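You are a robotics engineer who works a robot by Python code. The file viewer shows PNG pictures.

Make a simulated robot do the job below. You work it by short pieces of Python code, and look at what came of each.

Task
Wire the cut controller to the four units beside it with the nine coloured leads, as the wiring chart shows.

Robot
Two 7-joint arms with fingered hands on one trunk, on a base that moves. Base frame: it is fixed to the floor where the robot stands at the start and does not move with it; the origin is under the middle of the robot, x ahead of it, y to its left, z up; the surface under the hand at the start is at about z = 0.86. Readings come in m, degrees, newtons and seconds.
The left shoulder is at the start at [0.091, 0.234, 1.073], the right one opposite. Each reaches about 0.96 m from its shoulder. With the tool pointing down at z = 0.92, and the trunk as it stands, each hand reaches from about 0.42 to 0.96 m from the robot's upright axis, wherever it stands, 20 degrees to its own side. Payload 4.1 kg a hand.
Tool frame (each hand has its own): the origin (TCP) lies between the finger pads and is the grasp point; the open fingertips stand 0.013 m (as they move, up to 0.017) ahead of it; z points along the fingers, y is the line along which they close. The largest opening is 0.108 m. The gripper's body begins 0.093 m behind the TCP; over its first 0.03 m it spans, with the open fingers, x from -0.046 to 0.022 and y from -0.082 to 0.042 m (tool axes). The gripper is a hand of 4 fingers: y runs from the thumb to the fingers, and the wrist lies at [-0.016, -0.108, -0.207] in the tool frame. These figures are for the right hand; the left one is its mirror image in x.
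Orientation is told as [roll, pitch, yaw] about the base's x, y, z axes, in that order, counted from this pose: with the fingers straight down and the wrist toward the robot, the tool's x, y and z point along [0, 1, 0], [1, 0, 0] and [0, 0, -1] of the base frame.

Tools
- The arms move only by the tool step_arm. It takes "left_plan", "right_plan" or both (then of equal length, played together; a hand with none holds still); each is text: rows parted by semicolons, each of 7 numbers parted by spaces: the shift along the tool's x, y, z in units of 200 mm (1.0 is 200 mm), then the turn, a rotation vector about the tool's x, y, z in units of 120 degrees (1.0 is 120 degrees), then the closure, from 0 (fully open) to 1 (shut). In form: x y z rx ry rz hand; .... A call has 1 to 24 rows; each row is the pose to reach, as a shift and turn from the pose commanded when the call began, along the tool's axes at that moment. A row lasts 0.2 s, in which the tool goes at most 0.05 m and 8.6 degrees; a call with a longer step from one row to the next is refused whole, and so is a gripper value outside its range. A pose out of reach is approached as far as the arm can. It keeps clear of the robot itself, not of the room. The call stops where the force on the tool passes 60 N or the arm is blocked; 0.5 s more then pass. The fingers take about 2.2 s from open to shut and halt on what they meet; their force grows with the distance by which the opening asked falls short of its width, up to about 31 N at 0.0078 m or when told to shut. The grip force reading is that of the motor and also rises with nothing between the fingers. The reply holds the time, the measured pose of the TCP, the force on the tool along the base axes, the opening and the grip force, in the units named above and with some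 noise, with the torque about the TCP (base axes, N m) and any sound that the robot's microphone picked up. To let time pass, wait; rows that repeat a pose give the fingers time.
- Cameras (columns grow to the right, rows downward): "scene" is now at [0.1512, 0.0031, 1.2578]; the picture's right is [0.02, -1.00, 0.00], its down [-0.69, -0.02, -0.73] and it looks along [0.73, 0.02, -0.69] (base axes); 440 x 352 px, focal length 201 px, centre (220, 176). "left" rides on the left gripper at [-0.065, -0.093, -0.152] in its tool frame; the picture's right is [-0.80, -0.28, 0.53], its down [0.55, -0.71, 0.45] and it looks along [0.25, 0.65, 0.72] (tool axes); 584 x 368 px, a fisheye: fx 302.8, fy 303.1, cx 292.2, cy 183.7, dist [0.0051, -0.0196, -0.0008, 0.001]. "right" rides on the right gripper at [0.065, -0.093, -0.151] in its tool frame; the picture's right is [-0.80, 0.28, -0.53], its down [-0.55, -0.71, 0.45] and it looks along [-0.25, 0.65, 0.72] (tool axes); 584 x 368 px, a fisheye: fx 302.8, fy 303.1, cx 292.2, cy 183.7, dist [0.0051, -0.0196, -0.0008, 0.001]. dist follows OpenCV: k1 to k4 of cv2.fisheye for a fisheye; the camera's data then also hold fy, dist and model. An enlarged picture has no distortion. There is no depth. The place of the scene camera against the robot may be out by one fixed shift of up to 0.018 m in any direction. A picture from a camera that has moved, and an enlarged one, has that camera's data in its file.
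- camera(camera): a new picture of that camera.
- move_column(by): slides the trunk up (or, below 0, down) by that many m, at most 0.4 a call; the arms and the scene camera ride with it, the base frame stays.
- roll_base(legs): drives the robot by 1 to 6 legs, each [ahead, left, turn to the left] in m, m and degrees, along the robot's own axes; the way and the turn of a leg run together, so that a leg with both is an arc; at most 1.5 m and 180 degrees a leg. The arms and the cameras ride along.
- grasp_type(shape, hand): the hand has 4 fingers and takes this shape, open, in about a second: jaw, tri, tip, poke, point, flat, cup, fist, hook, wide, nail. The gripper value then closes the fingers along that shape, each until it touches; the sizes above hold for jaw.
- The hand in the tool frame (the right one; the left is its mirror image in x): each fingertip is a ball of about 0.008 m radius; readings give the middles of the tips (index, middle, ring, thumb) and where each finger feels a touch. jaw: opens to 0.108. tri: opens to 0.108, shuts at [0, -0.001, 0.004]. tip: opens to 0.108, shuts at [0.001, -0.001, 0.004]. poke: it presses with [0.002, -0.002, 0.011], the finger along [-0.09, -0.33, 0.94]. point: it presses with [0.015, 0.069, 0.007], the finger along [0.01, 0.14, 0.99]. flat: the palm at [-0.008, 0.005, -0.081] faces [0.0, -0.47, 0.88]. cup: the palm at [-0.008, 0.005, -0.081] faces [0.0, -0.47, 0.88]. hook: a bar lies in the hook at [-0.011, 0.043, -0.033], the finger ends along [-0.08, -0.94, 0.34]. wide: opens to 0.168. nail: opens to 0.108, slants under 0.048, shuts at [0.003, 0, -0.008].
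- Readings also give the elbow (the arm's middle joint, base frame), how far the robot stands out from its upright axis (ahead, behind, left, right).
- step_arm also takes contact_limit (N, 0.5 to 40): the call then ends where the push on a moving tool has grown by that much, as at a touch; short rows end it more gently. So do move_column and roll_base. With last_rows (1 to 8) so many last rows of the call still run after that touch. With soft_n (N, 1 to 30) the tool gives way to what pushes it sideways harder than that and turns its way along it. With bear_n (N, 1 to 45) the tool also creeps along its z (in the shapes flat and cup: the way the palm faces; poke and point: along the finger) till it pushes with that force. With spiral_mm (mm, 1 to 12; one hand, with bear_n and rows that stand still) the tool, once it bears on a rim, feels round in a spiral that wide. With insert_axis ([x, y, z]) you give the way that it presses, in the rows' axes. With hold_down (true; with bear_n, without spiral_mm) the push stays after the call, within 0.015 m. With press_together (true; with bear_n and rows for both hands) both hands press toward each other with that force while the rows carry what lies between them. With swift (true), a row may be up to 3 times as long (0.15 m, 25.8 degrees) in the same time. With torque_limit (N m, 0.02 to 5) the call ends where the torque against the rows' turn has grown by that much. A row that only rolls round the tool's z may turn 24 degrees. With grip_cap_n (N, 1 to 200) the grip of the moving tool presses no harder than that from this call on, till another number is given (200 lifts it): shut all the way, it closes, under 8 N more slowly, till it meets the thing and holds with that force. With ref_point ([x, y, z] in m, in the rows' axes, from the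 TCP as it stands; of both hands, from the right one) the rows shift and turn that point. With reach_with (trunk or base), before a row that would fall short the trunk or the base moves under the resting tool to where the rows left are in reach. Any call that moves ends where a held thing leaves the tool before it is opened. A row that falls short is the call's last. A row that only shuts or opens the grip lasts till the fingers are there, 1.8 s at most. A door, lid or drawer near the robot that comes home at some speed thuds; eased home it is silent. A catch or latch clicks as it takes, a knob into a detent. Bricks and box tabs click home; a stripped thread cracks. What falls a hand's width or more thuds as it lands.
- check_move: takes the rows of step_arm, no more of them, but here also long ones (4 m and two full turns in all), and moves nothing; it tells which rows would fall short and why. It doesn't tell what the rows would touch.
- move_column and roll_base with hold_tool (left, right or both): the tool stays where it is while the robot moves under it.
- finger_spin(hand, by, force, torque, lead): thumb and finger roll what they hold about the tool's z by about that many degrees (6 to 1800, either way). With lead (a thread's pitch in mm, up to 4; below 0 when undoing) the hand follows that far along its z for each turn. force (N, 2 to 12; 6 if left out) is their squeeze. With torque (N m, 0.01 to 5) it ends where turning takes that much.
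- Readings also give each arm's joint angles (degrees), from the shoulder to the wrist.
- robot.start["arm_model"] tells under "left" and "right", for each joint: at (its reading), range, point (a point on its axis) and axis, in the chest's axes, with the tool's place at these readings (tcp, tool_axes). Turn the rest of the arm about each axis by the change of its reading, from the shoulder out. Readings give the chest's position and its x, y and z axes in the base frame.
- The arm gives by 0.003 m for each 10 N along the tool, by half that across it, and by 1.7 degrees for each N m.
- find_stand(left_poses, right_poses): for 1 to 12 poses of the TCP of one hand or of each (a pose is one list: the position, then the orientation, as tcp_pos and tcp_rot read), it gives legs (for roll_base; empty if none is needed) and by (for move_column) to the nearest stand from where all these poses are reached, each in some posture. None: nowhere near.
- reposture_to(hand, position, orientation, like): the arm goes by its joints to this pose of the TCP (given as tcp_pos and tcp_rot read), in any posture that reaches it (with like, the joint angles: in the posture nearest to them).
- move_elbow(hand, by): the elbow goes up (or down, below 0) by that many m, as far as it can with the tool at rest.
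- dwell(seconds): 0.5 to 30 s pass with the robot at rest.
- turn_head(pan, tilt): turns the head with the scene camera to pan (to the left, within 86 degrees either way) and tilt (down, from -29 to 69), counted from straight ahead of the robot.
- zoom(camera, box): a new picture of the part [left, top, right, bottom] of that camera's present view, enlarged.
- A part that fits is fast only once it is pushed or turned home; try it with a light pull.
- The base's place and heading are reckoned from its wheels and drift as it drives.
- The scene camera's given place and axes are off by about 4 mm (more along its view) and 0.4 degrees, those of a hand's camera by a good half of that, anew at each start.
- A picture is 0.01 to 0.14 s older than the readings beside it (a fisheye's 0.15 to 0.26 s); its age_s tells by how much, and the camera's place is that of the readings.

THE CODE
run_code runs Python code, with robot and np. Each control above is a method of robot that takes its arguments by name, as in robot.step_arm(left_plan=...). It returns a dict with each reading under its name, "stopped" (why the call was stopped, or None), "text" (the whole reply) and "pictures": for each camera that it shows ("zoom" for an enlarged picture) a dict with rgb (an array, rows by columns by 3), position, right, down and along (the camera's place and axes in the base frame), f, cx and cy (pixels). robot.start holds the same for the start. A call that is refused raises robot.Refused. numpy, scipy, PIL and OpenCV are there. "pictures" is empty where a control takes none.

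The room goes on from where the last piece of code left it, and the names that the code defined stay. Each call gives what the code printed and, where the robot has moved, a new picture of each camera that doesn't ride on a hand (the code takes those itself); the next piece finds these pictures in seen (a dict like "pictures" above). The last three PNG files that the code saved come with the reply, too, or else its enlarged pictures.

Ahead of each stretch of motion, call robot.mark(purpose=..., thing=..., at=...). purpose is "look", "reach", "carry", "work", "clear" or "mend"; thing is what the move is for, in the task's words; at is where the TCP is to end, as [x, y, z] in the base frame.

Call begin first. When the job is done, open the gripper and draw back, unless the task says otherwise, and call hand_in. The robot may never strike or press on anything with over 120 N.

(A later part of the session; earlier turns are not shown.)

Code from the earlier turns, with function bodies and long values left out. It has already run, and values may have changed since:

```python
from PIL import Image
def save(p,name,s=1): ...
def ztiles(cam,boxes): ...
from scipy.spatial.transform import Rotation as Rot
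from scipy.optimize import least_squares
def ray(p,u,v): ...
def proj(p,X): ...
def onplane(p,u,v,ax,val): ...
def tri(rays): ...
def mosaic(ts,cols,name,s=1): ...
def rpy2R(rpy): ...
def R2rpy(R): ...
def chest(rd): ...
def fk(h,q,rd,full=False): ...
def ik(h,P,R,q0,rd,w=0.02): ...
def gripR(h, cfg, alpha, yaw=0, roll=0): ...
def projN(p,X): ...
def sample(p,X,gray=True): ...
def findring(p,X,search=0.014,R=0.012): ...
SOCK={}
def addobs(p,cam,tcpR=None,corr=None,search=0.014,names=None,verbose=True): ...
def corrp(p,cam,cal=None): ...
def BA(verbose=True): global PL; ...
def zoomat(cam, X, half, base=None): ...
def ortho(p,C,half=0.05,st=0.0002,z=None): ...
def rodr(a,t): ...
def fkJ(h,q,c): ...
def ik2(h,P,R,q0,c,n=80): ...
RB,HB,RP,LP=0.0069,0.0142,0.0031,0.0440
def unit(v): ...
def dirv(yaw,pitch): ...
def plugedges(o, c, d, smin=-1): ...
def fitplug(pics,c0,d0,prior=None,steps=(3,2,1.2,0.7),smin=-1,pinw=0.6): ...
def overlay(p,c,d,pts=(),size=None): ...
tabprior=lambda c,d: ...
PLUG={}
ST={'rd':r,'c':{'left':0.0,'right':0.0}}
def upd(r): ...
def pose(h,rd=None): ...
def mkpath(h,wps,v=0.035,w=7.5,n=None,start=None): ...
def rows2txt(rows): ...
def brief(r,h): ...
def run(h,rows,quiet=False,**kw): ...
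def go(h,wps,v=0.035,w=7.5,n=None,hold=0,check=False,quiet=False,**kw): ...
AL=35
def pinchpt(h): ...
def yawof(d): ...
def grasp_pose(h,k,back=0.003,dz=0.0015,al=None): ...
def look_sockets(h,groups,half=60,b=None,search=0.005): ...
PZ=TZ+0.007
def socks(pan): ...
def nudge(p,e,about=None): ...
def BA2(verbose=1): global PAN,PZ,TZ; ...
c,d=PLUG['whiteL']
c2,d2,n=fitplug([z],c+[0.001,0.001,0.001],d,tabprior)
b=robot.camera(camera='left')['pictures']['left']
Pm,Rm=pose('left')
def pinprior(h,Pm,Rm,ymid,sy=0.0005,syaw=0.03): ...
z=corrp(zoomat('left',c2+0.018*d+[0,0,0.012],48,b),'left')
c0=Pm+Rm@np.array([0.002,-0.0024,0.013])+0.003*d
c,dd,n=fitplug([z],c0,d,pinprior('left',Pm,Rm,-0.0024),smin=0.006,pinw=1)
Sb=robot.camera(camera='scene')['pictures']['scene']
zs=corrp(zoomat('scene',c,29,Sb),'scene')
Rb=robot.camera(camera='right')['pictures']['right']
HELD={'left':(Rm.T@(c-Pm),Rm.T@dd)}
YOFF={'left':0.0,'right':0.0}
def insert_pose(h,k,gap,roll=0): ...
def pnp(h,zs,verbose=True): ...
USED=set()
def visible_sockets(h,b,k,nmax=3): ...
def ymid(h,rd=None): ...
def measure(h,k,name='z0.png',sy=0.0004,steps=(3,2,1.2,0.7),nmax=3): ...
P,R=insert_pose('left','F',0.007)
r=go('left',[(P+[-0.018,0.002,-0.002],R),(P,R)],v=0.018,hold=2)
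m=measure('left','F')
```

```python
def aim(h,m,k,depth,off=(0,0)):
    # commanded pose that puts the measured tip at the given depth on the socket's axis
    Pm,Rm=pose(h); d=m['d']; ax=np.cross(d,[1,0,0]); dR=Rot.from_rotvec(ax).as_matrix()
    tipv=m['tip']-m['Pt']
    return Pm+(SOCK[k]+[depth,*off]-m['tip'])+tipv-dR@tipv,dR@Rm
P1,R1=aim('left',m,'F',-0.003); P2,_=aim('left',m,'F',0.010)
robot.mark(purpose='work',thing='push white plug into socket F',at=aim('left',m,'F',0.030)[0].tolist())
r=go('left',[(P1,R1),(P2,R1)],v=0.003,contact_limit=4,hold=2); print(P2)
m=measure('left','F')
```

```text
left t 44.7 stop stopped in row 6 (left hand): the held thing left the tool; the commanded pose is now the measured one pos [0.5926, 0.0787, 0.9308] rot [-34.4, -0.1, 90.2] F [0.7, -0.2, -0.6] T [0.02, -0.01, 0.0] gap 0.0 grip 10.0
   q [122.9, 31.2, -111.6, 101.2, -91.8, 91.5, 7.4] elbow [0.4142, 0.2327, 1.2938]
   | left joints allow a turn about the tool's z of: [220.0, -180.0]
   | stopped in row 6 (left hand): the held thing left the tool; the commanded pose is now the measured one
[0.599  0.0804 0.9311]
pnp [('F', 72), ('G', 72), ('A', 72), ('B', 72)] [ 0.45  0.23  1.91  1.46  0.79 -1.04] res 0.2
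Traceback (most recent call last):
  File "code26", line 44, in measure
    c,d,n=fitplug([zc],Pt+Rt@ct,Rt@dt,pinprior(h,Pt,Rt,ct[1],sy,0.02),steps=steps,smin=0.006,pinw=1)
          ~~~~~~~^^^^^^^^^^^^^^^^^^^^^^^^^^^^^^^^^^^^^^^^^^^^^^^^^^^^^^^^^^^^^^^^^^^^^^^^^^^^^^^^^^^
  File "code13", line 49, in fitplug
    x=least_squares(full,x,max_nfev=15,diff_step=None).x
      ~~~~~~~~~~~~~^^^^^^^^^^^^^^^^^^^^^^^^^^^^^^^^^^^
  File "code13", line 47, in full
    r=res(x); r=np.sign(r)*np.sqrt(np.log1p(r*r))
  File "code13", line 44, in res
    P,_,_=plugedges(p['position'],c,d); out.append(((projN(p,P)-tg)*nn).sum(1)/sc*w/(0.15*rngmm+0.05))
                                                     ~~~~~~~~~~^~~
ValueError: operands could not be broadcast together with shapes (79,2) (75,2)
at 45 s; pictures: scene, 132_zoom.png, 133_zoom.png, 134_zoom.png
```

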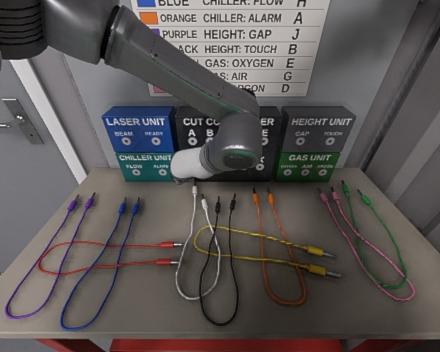

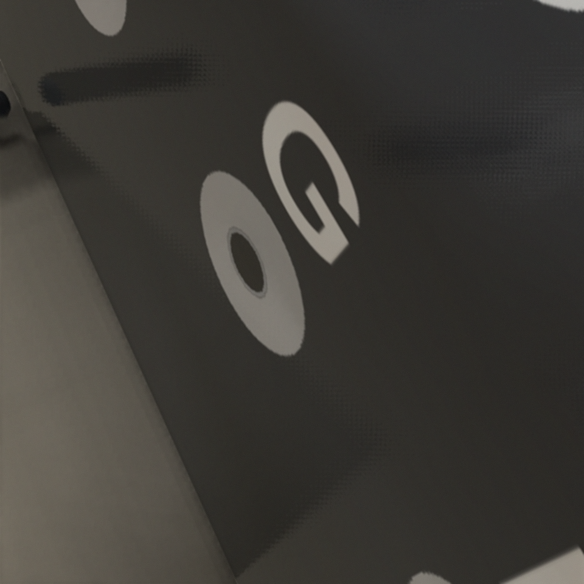

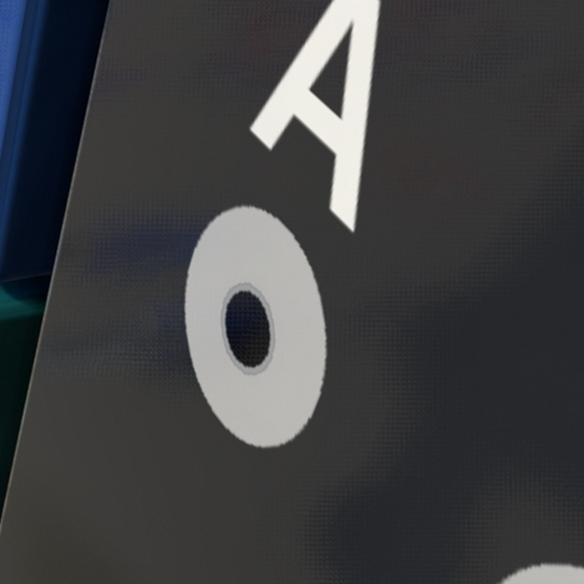

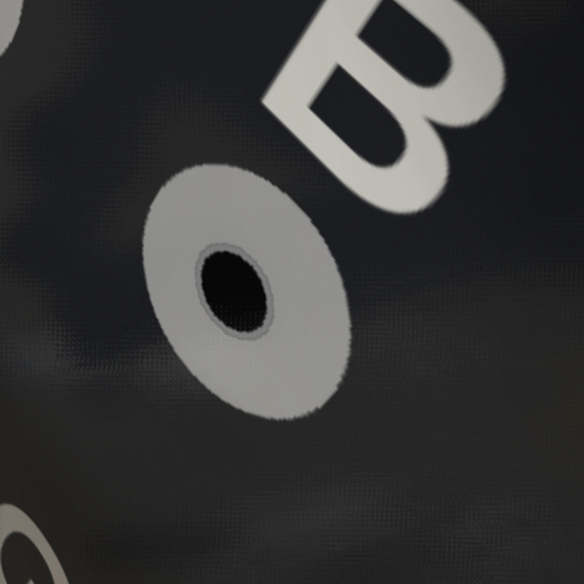

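```python
print(r['text'])
b=robot.camera(camera='left')['pictures']['left']; save(b,'l.png',2)
Pm,Rm=pose('left')
z=corrp(zoomat('left',Pm,45,b),'left')
Image.fromarray(overlay(z,None,None,pts=[Pm+Rm@np.array(t) for t in r['left_fingertips']])).resize((876,876)).save('z0.png')
save(robot.zoom(camera='scene',box=[150,150,250,230])['pictures']['zoom'],'z1.png',2)
```

```text
time_s: 44.7
left_tcp_pos: [0.5926, 0.0787, 0.9308]
left_tcp_rot: [-34.4, -0.1, 90.2]
left_ft_force: [0.7, -0.2, -0.6]
left_wrist_torque: [0.02, -0.01, 0.0]
left_finger_gap: 0.0
left_gripper_force: 10.0
left_shape: tip
left_fingertips: [[-0.0011, 0.0069, 0.0042], [0.0101, -0.0043, -0.0508], [0.0274, -0.0077, -0.0599], [-0.0002, -0.0079, 0.0033]]
left_joint angles: [122.9, 31.2, -111.6, 101.2, -91.8, 91.5, 7.4]
left_elbow: [0.4142, 0.2327, 1.2938]
right_tcp_pos: [0.5989, -0.3319, 1.3082]
right_tcp_rot: [0.0, 0.2, 0.0]
right_ft_force: [0.3, 0.0, 0.6]
right_wrist_torque: [-0.02, -0.01, 0.01]
right_finger_gap: 0.1076
right_gripper_force: 0.1
right_shape: jaw
right_fingertips: [[0.0092, 0.0612, 0.0042], [-0.0101, 0.0613, 0.0039], [-0.0277, 0.0624, 0.0002], [-0.0069, -0.0615, 0.0028]]
right_joint angles: [154.6, 10.7, 121.0, 89.7, 65.8, 78.2, 119.6]
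right_elbow: [0.2585, -0.1114, 1.4133]
left joints allow a turn about the tool's z of: [220.0, -180.0]
trunk travel left (down, up): [-0.563, 0.377]
robot x, y, heading: [0.0021, -0.0002, 0.2]
stands out: [0.681, 0.289, 0.311, 0.429]
chest position: [0.0024, -0.0003, 1.0547]
chest axes: [[1.0, 0.0, -0.0038], [0.0, 1.0, 0.0004], [0.0038, -0.0004, 1.0]]
head pan, tilt: [0.1, 37.9]
stopped in row 6 (left hand): the held thing left the tool; the commanded pose is now the measured one
at 45 s; pictures: l.png, z0.png, z1.png
```

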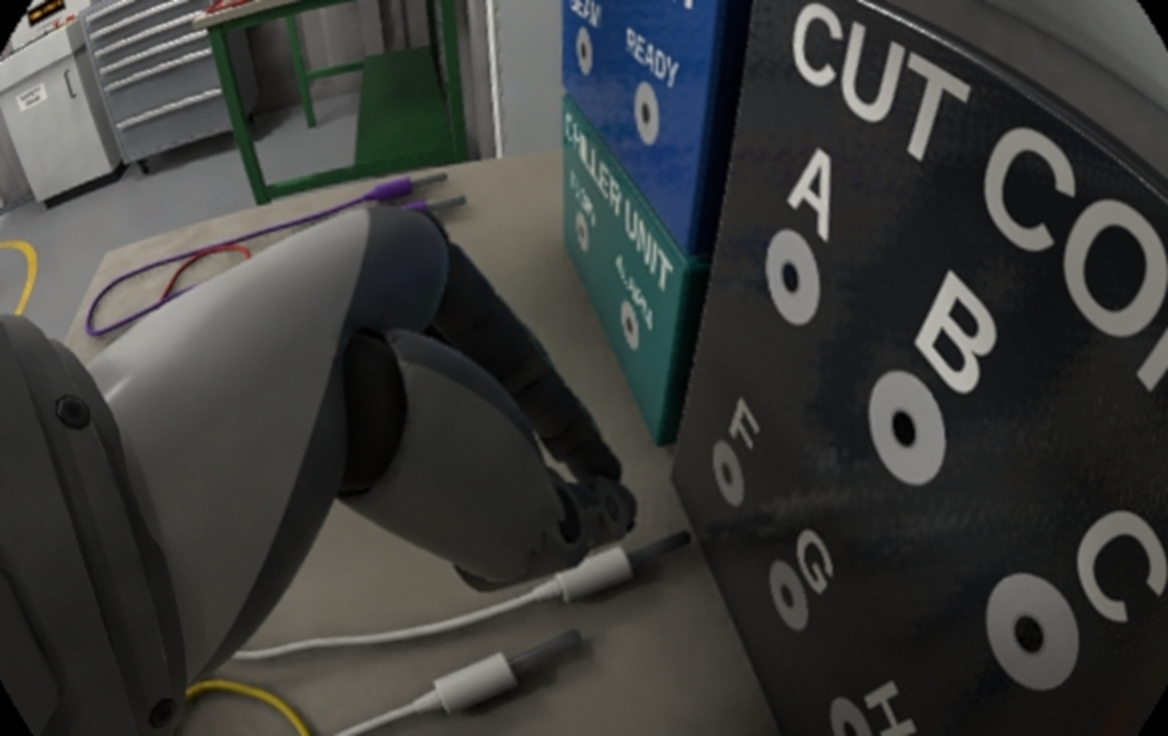

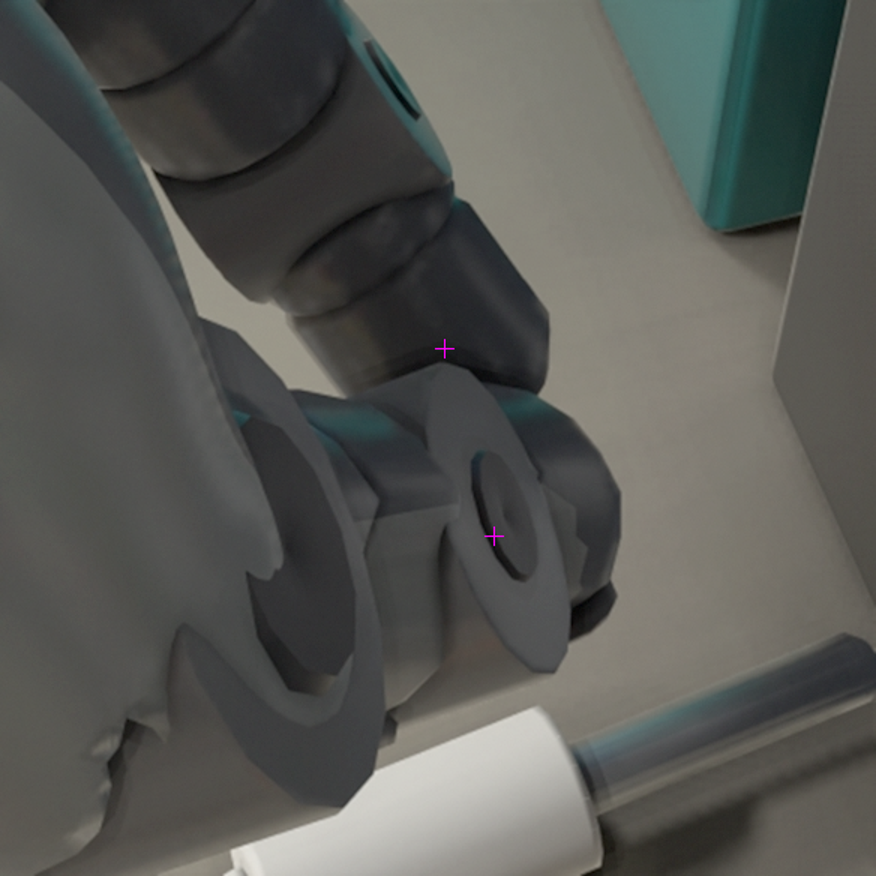

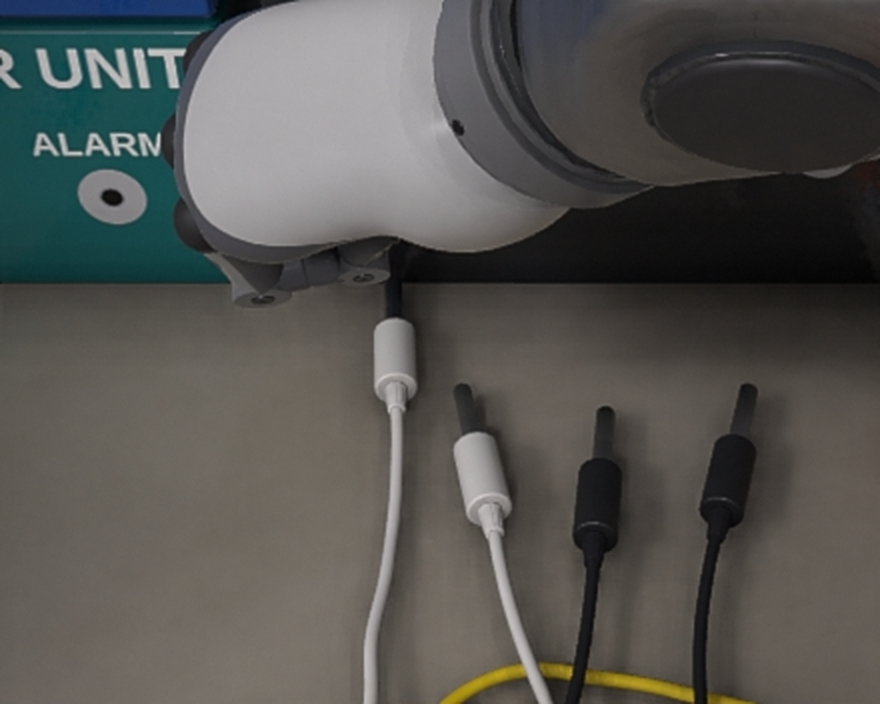

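```python
_pe=plugedges
def plugedges(o,c,d,smin=-1):
    P=[];N=[];K=[]
    n=unit(np.cross(d,c-o)); m=np.cross(n,d)
    if m@(o-c)<0: m=-m
    for sg in (1,-1):
        for s in np.linspace(-0.012,0.012,13): P.append(c+s*d+sg*RB*n);N.append(sg*n);K.append((0,s))
        for s in np.linspace(0.022,0.041,12): P.append(c+s*d+sg*RP*n);N.append(sg*n);K.append((1,s))
    for e in (1,-1):
        a=c+e*(HB-0.0003)*d; facing=(o-a)@(e*d)>0
        for t in np.radians([-65,-55,-45,-35,35,45,55,65]+([-70,-60,60,70] if facing else [-22,-8,8,22])):
            rad=(-m if facing else m)*np.cos(t)+n*np.sin(t)
            P.append(a+(RB-0.0002)*rad);N.append(unit(e*d+0.5*n*np.sin(t)));K.append((2,e*HB))
    a=c+LP*d; facing=(o-a)@d>0; ca=abs(unit(o-a)@d)
    for t in np.radians([-40,-20,0,20,40]):
        rad=(-m if facing else m)*np.cos(t)+n*np.sin(t)
        P.append(a+0.0018*rad if ca<0.7 else a-0.0013*d+RP*rad);N.append(d);K.append((3,LP))
    return np.array(P),np.array(N),np.array(K)
Sb=robot.camera(camera='scene')['pictures']['scene']
c=onplane(corrp(Sb,'scene'),150+395/8.8,150+358/8.8,2,PZ); d=dirv(0.15,0)
zs=corrp(zoomat('scene',c,29,Sb),'scene'); c,d,n=fitplug([zs],c,d,tabprior); print(c,d,n); PLUG['whiteL']=(c,d)
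AL=25
def pinchpt(h): return np.array([0.002 if h=='right' else -0.002,-0.0005,-0.002])
P,R=grasp_pose('left','whiteL',dz=0.003)
robot.mark(purpose='mend',thing='white plug that slipped',at=P.tolist())
r=upd(robot.grasp_type(shape='nail',hand='left')); ST['c']['left']=0; print(r['left_fingertips'],r['left_finger_gap'])
r=go('left',[(P+[0,0,0.03],R,0.76)],n=9,hold=2); print(r['left_fingertips'])
b=robot.camera(camera='left')['pictures']['left']; save(b,'l.png',1.5)
Pm,Rm=pose('left')
z=corrp(zoomat('left',Pm+[0.005,0,-0.012],65,b),'left')
Image.fromarray(overlay(z,c,d,pts=[Pm+Rm@np.array(t) for t in r['left_fingertips']])).resize((876,876)).save('z0.png')
```

```text
[0.5933 0.0779 0.8681] [ 0.9934  0.115  -0.001 ] 64
[[0.0, 0.059, 0.0043], [0.0101, -0.0043, -0.0508], [0.0274, -0.0077, -0.0599], [0.0064, -0.0558, 0.0037]] 0.1004
left t 48.2 stop None pos [0.5885, 0.0795, 0.9001] rot [-25.1, -0.1, 96.7] F [0.3, 0.0, -0.5] T [0.0, -0.01, -0.05] gap 0.0253 grip 0.1
   q [118.1, 29.3, -111.2, 93.4, -84.7, 93.8, 2.5] elbow [0.4295, 0.2277, 1.2628]
   | left_mean force: [0.06, 0.19, -0.29]
   | right_mean force: [-0.23, -0.42, 0.1]
   | left joints allow a turn about the tool's z of: [230.0, -180.0]
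[[-0.0013, 0.0198, -0.0068], [0.0087, -0.0036, -0.0499], [0.0274, -0.0077, -0.0599], [0.0007, -0.0224, -0.0087]]
at 48 s; pictures: scene, l.png, z0.png
```

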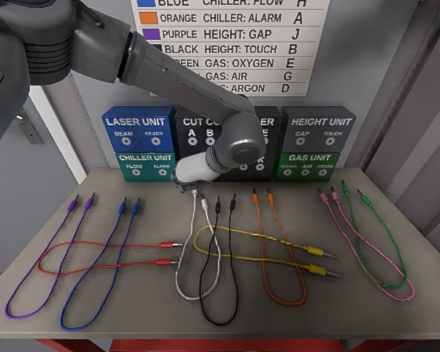

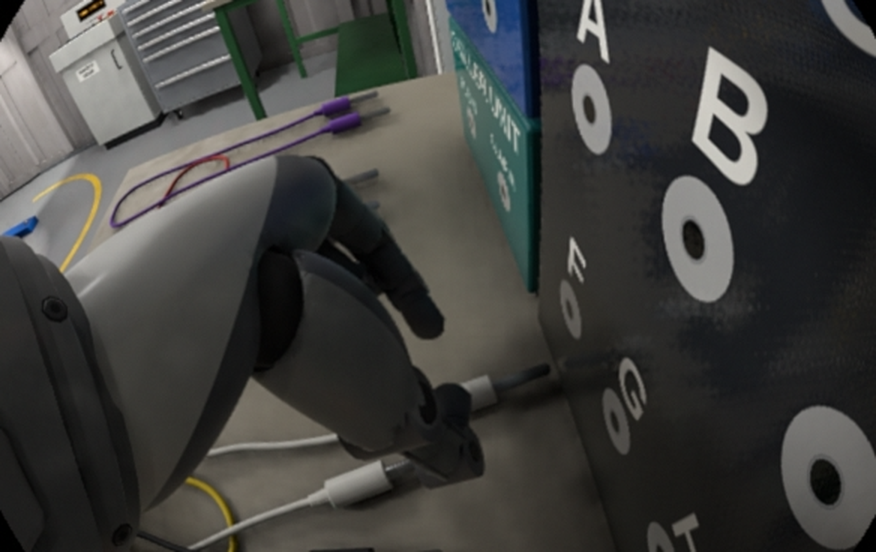

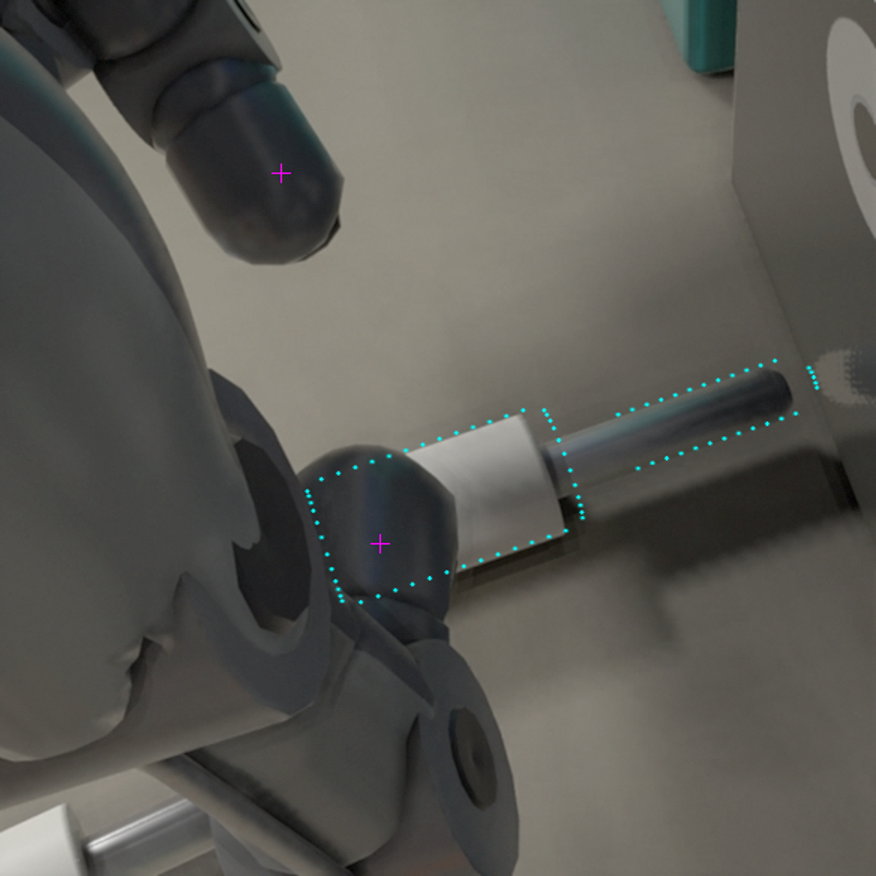

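```python
def pinchpt(h): return np.array([0.0015 if h=='right' else -0.0015,-0.001,-0.008])
def look_plug(h,k,smin=0.004,name=None,half=52,steps=(3,2,1.2,0.7),usepnp=True):
    # plug pose in the frame of the hand's own readings
    Pm,Rm=pose(h); c,d=PLUG[k]; b=robot.camera(camera=h)['pictures'][h]
    z=zoomat(h,c+0.014*d,half,b); e=np.zeros(6)
    if usepnp:
        SOCK['_']=c; ns=[n for n in visible_sockets(h,b,'_',3)]; del SOCK['_']
        if ns: e,ob=pnp(h,[zoomat(h,SOCK[n],50,b) for n in ns])
    zc=nudge(corrp(z,h),e,Pm)
    c2,d2,n=fitplug([zc],c,d,tabprior,steps=steps,smin=smin,pinw=1)
    print(k,'moved mm',np.round((c2-c)*1000,1),'yaw',round(yawof(d),1),'->',round(yawof(d2),1),'n',n)
    PLUG[k]=(c2,d2)
    if name: Image.fromarray(overlay(zc,c2,d2)).resize((730,730)).save(name)
    return e,b
e,b=look_plug('left','whiteL')
P,R=grasp_pose('left','whiteL',dz=0.0045); P=P-e[:3]; print(P)
r=go('left',[(P+[0,0,0.008],R,0.76),(P,R,0.76)],v=0.009)
rows=np.array([[0,0,0,0,0,0,0.76]]*5)
r=run('left',rows,bear_n=3); print(r['left_fingertips'])
b=robot.camera(camera='left')['pictures']['left']
Pm,Rm=pose('left')
z=corrp(zoomat('left',Pm+[0.005,0,0],65,b),'left')
Image.fromarray(overlay(z,*PLUG['whiteL'],pts=[Pm+Rm@np.array(t) for t in r['left_fingertips']])).resize((876,876)).save('z0.png')
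```

```text
pnp [] [0. 0. 0. 0. 0. 0.] res None
whiteL moved mm [-2.4 -0.8 -0. ] yaw 6.6 -> 7.0 n 42
[0.5898 0.0779 0.8647]
left t 49.7 stop None pos [0.5906, 0.0755, 0.8633] rot [-25.0, 0.2, 96.8] F [0.4, 0.1, -0.4] T [0.0, -0.03, -0.01] gap 0.0249 grip 0.1
   q [115.0, 27.4, -112.1, 92.8, -86.6, 91.8, 4.9] elbow [0.4427, 0.223, 1.2391]
   | left joints allow a turn about the tool's z of: [230.0, -190.0]
left t 51.2 stop None pos [0.5909, 0.0765, 0.8616] rot [-25.0, 0.2, 96.8] F [-0.3, -0.2, 4.1] T [-0.02, 0.03, 0.05] gap 0.0266 grip 0.1
   q [114.6, 27.1, -112.3, 92.2, -86.8, 91.7, 4.7] elbow [0.4446, 0.2226, 1.237]
   | left_mean force: [0.03, 0.12, 1.25]
   | left_touch: [[0.0041, 0.0176, 0.0], -, -, [0.0043, -0.0144, -0.0015]]
   | right_mean force: [-0.23, -0.06, 0.19]
   | left joints allow a turn about the tool's z of: [230.0, -180.0]
[[-0.0019, 0.0199, -0.0078], [0.0095, -0.0035, -0.0503], [0.0274, -0.0077, -0.0599], [0.0001, -0.0206, -0.0088]]
at 51 s; pictures: scene, z0.png
```

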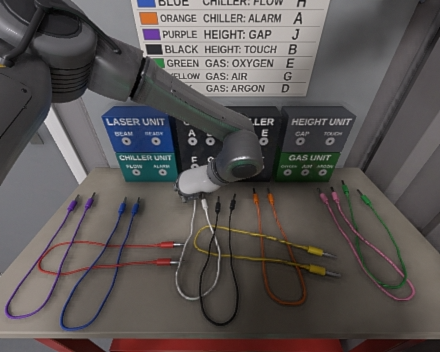

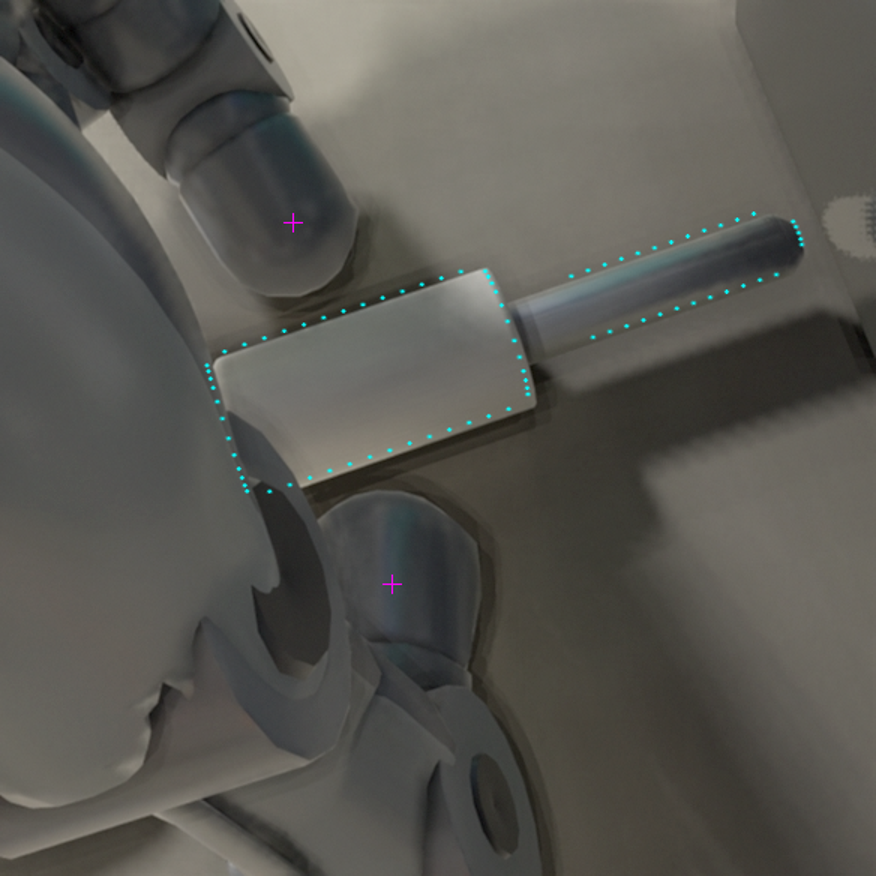

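```python
def snap(h,name='z0.png',half=55,off=0.012):
    b=robot.camera(camera=h)['pictures'][h]; Pm,Rm=pose(h)
    fw=Rm@(gripR(h,'I',AL).T@[1,0,0])
    z=corrp(zoomat(h,Pm+Rm@pinchpt(h)+off*fw,half,b),h)
    Image.fromarray(overlay(z,None,None,pts=[Pm+Rm@np.array(t) for t in ST['rd'][h+'_fingertips']])).resize((730,730)).save(name); return z
r=run('left',np.array([[0,0,0,0,0,0,1.0]]*4),bear_n=3,grip_cap_n=5); print(r['left_fingertips'])
z=snap('left')
```

```text
left t 52.5 stop None pos [0.5927, 0.0769, 0.8618] rot [-25.0, 0.2, 96.8] F [0.0, -1.0, 2.5] T [0.04, 0.02, 0.05] gap 0.0118 grip 5.3
   q [114.5, 27.2, -112.3, 92.3, -86.9, 91.6, 4.7] elbow [0.4446, 0.2226, 1.237]
   | left_mean force: [0.37, 0.21, 2.46]
   | left_touch: [[0.0002, 0.0071, -0.0045], -, -, [0.001, -0.0071, -0.0063]]
   | right_mean force: [0.03, 0.02, 0.11]
   | left joints allow a turn about the tool's z of: [230.0, -180.0]
[[-0.0032, 0.0121, -0.0082], [0.0094, -0.0041, -0.0523], [0.0272, -0.0075, -0.0613], [-0.0012, -0.0134, -0.0093]]
at 53 s; pictures: scene, z0.png
```

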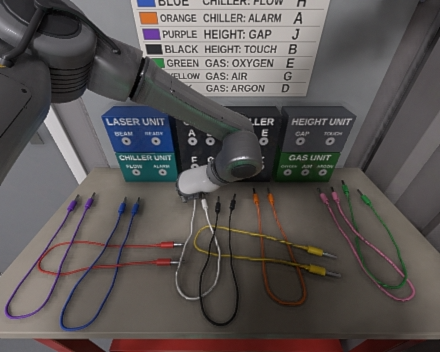

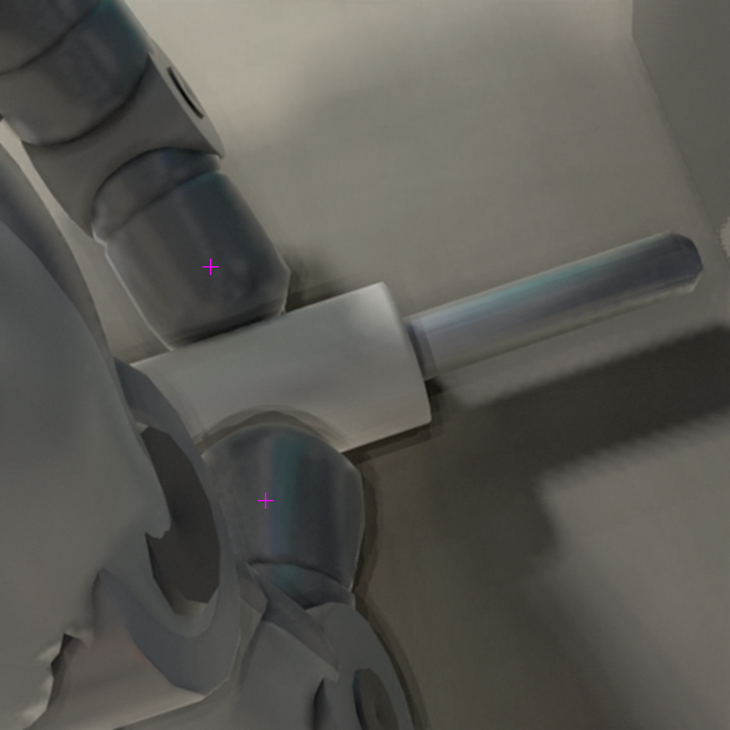

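```python
def inhand(h,name='z0.png',steps=(3,2,1.2,0.7),sy=0.0004,first=False):
    rd=ST['rd']; Pm,Rm=pose(h); ft=np.array(rd[h+'_fingertips']); mid=(ft[0]+ft[3])/2
    if first:
        dt=gripR(h,'I',AL).T@[1,0,0]; dn=gripR(h,'I',AL).T@[0,0,-1]
        HELD[h]=(mid+0.002*dn+0.003*dt,dt)
    ct,dt=HELD[h]; b=robot.camera(camera=h)['pictures'][h]
    z=corrp(zoomat(h,Pm+Rm@(ct+0.018*dt),52,b),h)
    c,d,n=fitplug([z],Pm+Rm@ct,Rm@dt,pinprior(h,Pm,Rm,mid[1]+YOFF[h],sy,0.03),steps=steps,smin=0.004,pinw=1)
    ct,dt=HELD[h]=(Rm.T@(c-Pm),Rm.T@d); dn=gripR(h,'I',AL).T@[0,0,-1]
    print('held: ahead of pinch %.1f, below %.1f mm, alpha %.1f, yaw %.1f, n %d'%((ct-mid)@dt*1000,(ct-mid)@dn*1000,np.degrees(np.arcsin(dt[2])),np.degrees(np.arcsin(dt[1])),n),'tips',ft[0],ft[3])
    if name: Image.fromarray(overlay(z,c,d)).resize((730,730)).save(name)
Pm,Rm=pose('left')
robot.mark(purpose='carry',thing='white lead to controller socket F',at=[0.585,0.08,0.915])
r=go('left',[(Pm+[-0.004,0,0.014],Rm,1.0)],v=0.008,hold=2); inhand('left','z0.png',first=True)
r=run('left',np.array([[0,0,0,0,0,0,1.0]]*4),grip_cap_n=14); inhand('left','z1.png')
```

```text
left t 53.9 stop None pos [0.5877, 0.0761, 0.8738] rot [-25.0, 0.2, 96.8] F [-0.3, 0.7, 0.1] T [0.0, 0.02, 0.03] gap 0.011 grip 3.4
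   q [115.7, 27.9, -111.6, 93.1, -86.1, 92.5, 4.5] elbow [0.4364, 0.2254, 1.2439]
   | left_mean force: [-0.43, 0.11, 0.14]
   | left_touch: [[-0.0018, 0.0066, -0.0073], -, -, [-0.0011, -0.0071, -0.0081]]
   | right_mean force: [-0.14, 0.11, 0.22]
   | left joints allow a turn about the tool's z of: [230.0, -180.0]
held: ahead of pinch 1.9, below 1.4 mm, alpha 27.3, yaw 0.9, n 36 tips [-0.0032  0.0121 -0.0082] [-0.0012 -0.0134 -0.0093]
left t 55.2 stop None pos [0.5877, 0.0766, 0.8739] rot [-25.0, 0.2, 96.8] F [-0.8, 1.2, 0.2] T [-0.01, -0.02, -0.03] gap 0.0095 grip 6.6
   q [115.7, 28.0, -111.7, 93.2, -86.1, 92.5, 4.5] elbow [0.4364, 0.2254, 1.2439]
   | left_mean force: [-0.27, 0.15, -0.05]
   | left_touch: [[-0.0017, 0.0065, -0.0065], -, -, [-0.0009, -0.0074, -0.0078]]
   | right_mean force: [-0.18, -0.19, -0.27]
   | left joints allow a turn about the tool's z of: [230.0, -180.0]
held: ahead of pinch 2.1, below 1.4 mm, alpha 27.2, yaw 0.8, n 37 tips [-0.0029  0.0124 -0.008 ] [-0.0012 -0.0134 -0.0093]
at 55 s; pictures: scene, z0.png, z1.png
```

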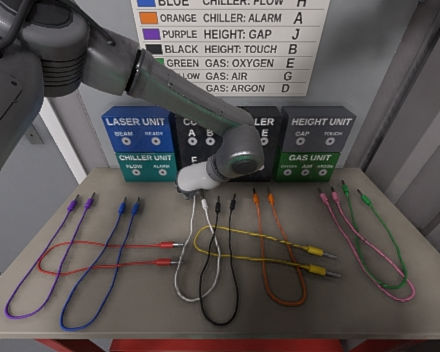

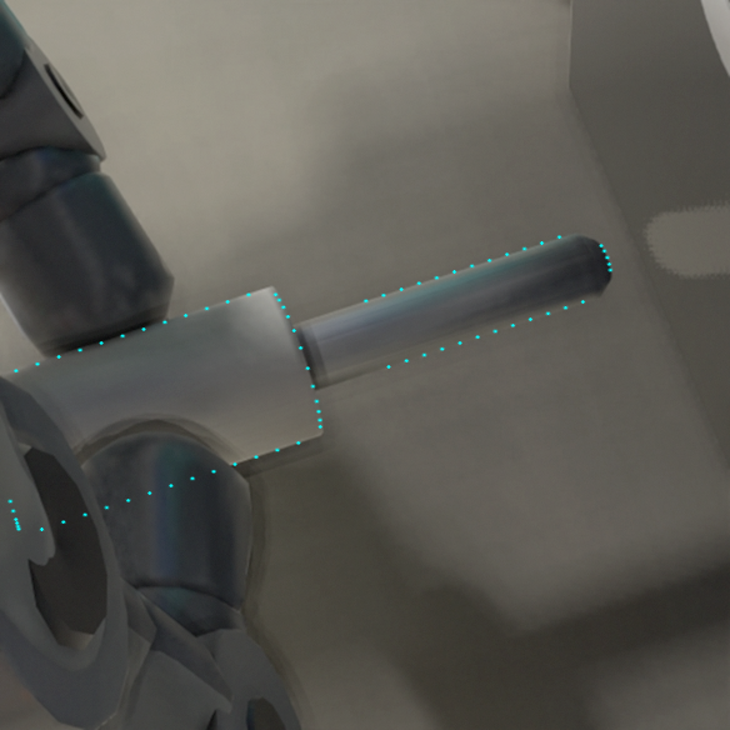

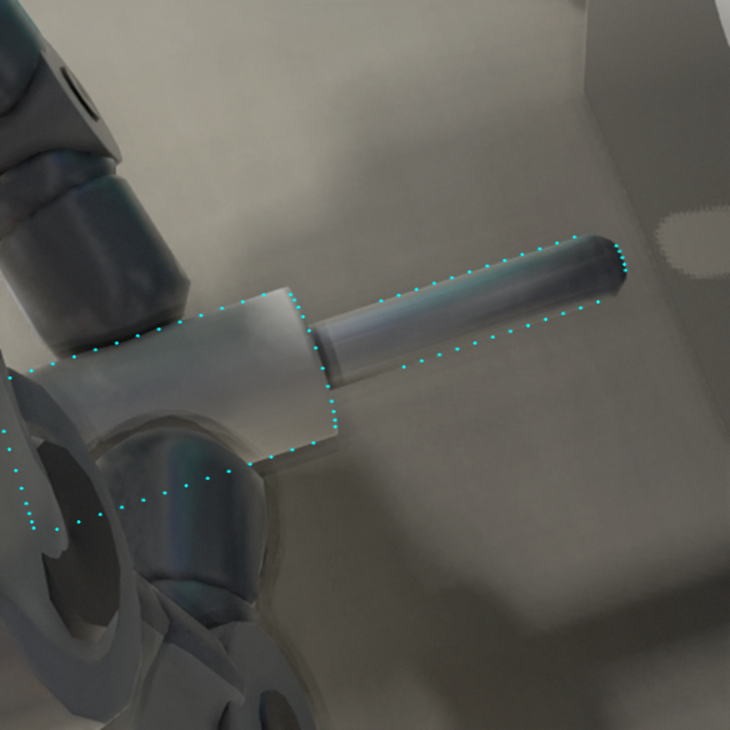

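```python
r=run('left',np.array([[0,0,0,0,0,0,1.0]]*6),grip_cap_n=28); inhand('left','z1.png')
```

```text
left t 56.9 stop None pos [0.5877, 0.0766, 0.8739] rot [-25.0, 0.2, 96.8] F [0.3, 0.4, 0.0] T [-0.01, -0.02, 0.01] gap 0.0088 grip 12.4
   q [115.7, 28.0, -111.7, 93.2, -86.1, 92.5, 4.5] elbow [0.4364, 0.2254, 1.2439]
   | left_mean force: [-0.07, -0.02, -0.06]
   | left_touch: [[-0.001, 0.0066, -0.0068], -, -, [-0.0009, -0.0069, -0.0083]]
   | right_mean force: [0.07, 0.02, -0.27]
   | left joints allow a turn about the tool's z of: [230.0, -180.0]
held: ahead of pinch 1.8, below 2.7 mm, alpha 26.2, yaw -0.1, n 38 tips [-0.0029  0.0124 -0.008 ] [-0.0021 -0.012  -0.0091]
at 57 s; pictures: scene, z1.png
```

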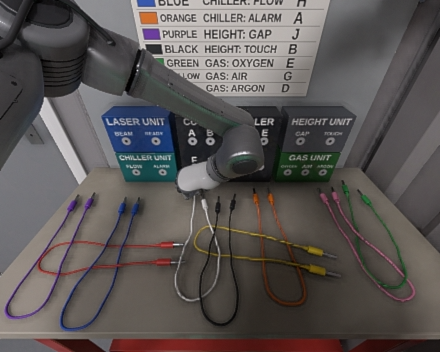

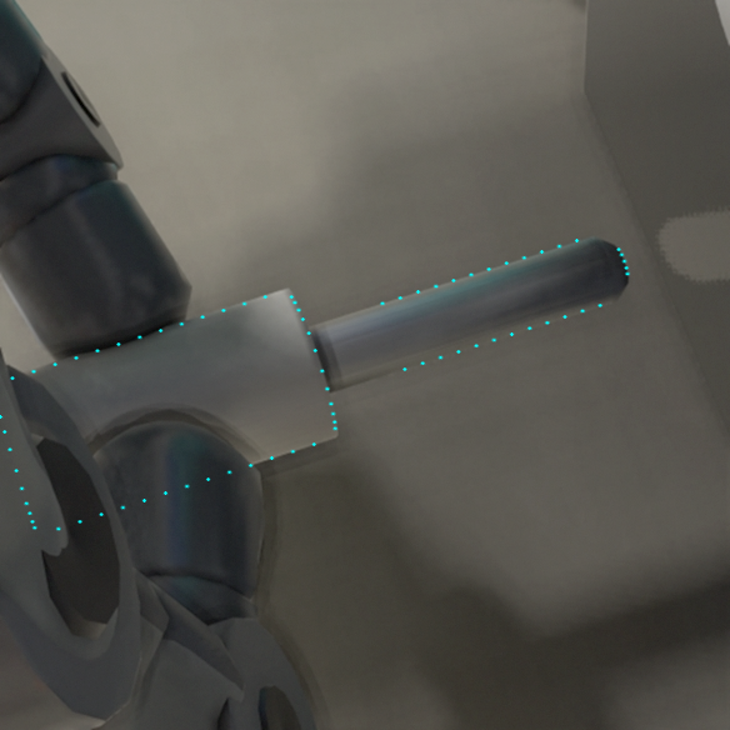

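```python
YM={'left':-0.0003,'right':-0.0003}
def pinprior(h,Pm,Rm,ymid,sy=0.0005,syaw=0.03):
    return lambda c,d:[((Rm.T@(c-Pm))[1]-YM[h])/sy,(Rm.T@d)[1]/syaw]
P,R=insert_pose('left','F',0.007)
robot.mark(purpose='carry',thing='white lead to controller socket F',at=P.tolist())
r=go('left',[(P+[-0.004,0,-0.006],R),(P,R)],v=0.018,hold=2)
m=measure('left','F'); save(m['b'],'l.png',1.5); mosaic(m['zs'][1:],3,'z1.png',0.7)
```

```text
left t 58.9 stop None pos [0.5893, 0.0796, 0.9143] rot [-26.0, 0.1, 90.2] F [-0.6, 0.4, 0.6] T [0.01, 0.02, -0.05] gap 0.0086 grip 12.1
   q [119.7, 31.9, -110.2, 97.5, -88.2, 92.1, -0.7] elbow [0.4231, 0.2421, 1.2766]
   | left_mean force: [0.19, -0.19, -0.16]
   | left_touch: [[-0.0016, 0.0065, -0.0063], -, -, [-0.0011, -0.007, -0.0081]]
   | right_mean force: [-0.1, 0.3, -0.04]
   | left joints allow a turn about the tool's z of: [220.0, -200.0]
pnp [('F', 72), ('G', 72), ('A', 72), ('G', 50), ('H', 72)] [ 1.06  0.27  0.73 -1.5  -0.94  6.55] res 0.2
tool (array([-0.0026, -0.0003, -0.0051]), array([-0.9012, -0.0119,  0.4333])) n 48 | tip-socket mm [-5.69  1.37 -0.08] yaw,pitch -0.1 0.38
at 59 s; pictures: scene, z0.png, l.png, z1.png
```

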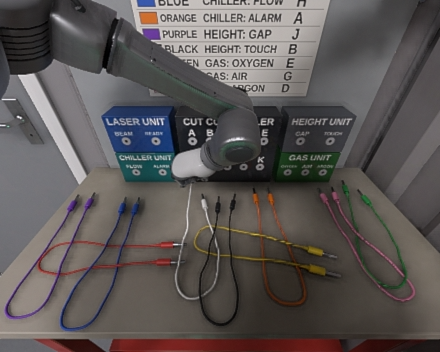

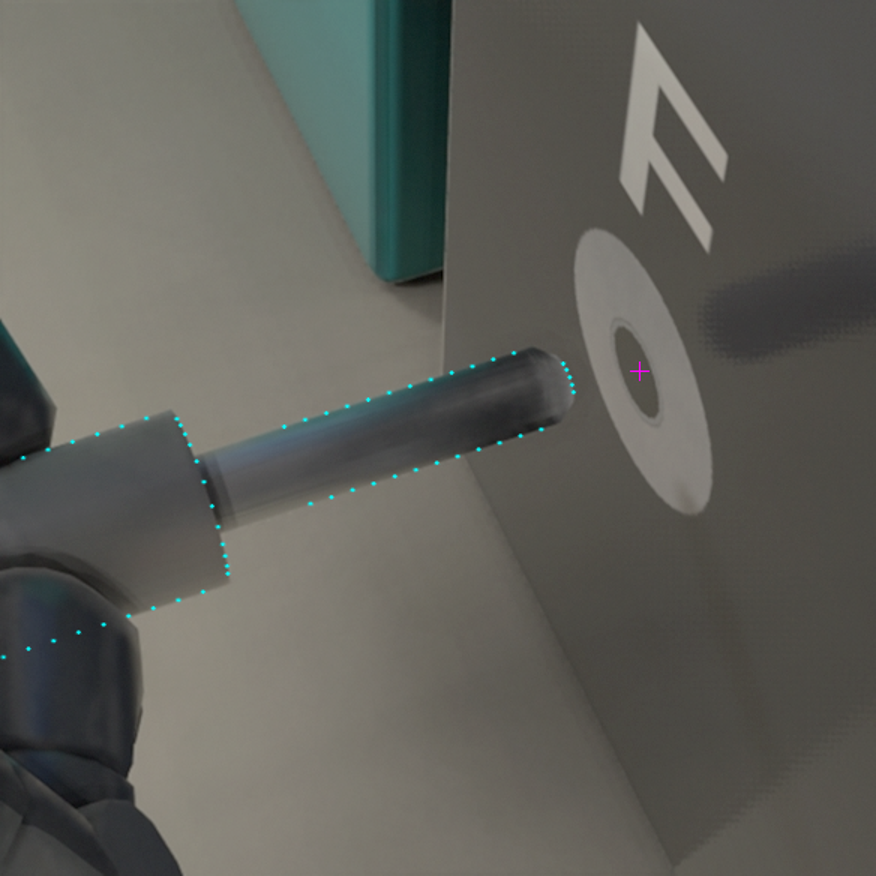

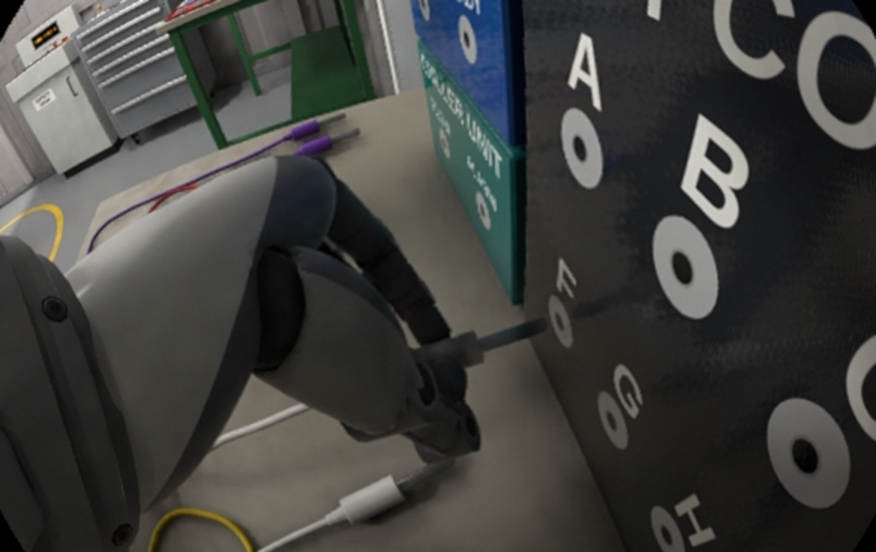

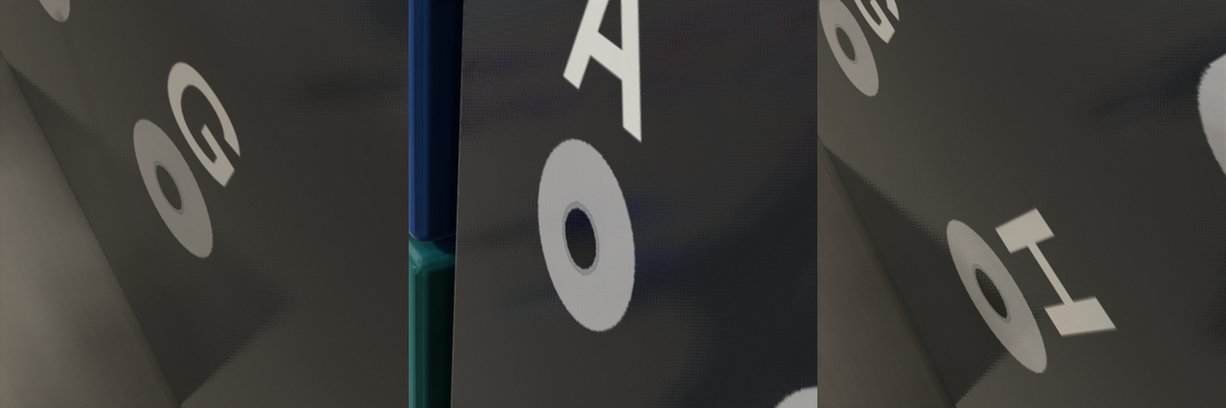

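```python
P1,R1=aim('left',m,'F',-0.003); P2,_=aim('left',m,'F',0.012)
robot.mark(purpose='work',thing='push white plug into socket F',at=aim('left',m,'F',0.030)[0].tolist())
r=go('left',[(P1,R1),(P2,R1)],v=0.003,contact_limit=4,hold=2); print(P2)
m0=m
m=measure('left','F')
```

```text
left t 61.4 stop None pos [0.6055, 0.0771, 0.9147] rot [-26.0, 0.1, 90.2] F [-2.4, 1.9, -1.3] T [-0.01, 0.02, 0.07] gap 0.0086 grip 24.9
   q [119.1, 31.4, -110.3, 94.2, -88.7, 92.0, -3.3] elbow [0.4239, 0.2433, 1.2737]
   | left_mean force: [-2.13, 0.68, -0.41]
   | left_touch: [[-0.0028, 0.0076, -0.0072], -, -, [-0.0017, -0.0058, -0.0079]]
   | right_mean force: [-0.14, 0.15, -0.04]
   | left joints allow a turn about the tool's z of: [220.0, -200.0]
[0.6069 0.0782 0.9147]
pnp [('F', 63), ('G', 72), ('ALARM', 37), ('A', 72), ('B', 72)] [ 0.35  1.07  0.91  2.92 -0.26 -0.69] res 0.1
tool (array([-0.0036, -0.0002, -0.0054]), array([-0.8844,  0.0071,  0.4666])) n 42 | tip-socket mm [10.53  0.28 -0.5 ] yaw,pitch 0.57 -1.8
at 61 s; pictures: scene, z0.png
```

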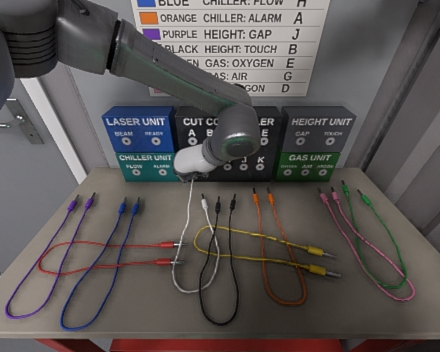

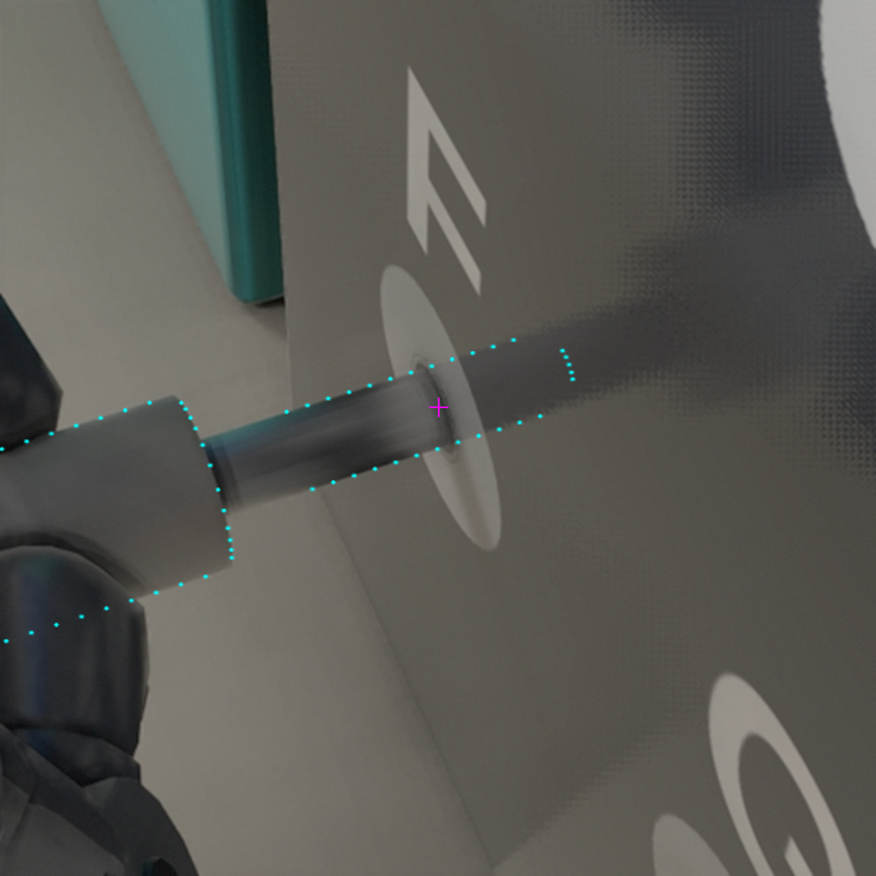

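```python
Pm,Rm=pose('left')
r=go('left',[(Pm+[0.0235,0,0],Rm)],v=0.003,contact_limit=13,hold=2)
z=snap('left')
```

```text
left t 64.3 stop None pos [0.6265, 0.077, 0.9151] rot [-25.6, 0.0, 90.4] F [-12.7, 0.1, -1.7] T [-0.02, -0.1, 0.03] gap 0.0086 grip 27.4
   q [118.1, 30.8, -110.6, 89.9, -89.4, 91.6, -6.8] elbow [0.4299, 0.2393, 1.2658]
   | left_mean force: [-12.44, 0.69, -1.6]
   | left_touch: [[-0.0021, 0.0075, -0.0067], -, -, [-0.0006, -0.006, -0.0082]]
   | right_mean force: [-0.11, -0.03, -0.27]
   | left joints allow a turn about the tool's z of: [220.0, -200.0]
   | heard: snap
at 64 s; pictures: scene, z0.png
```

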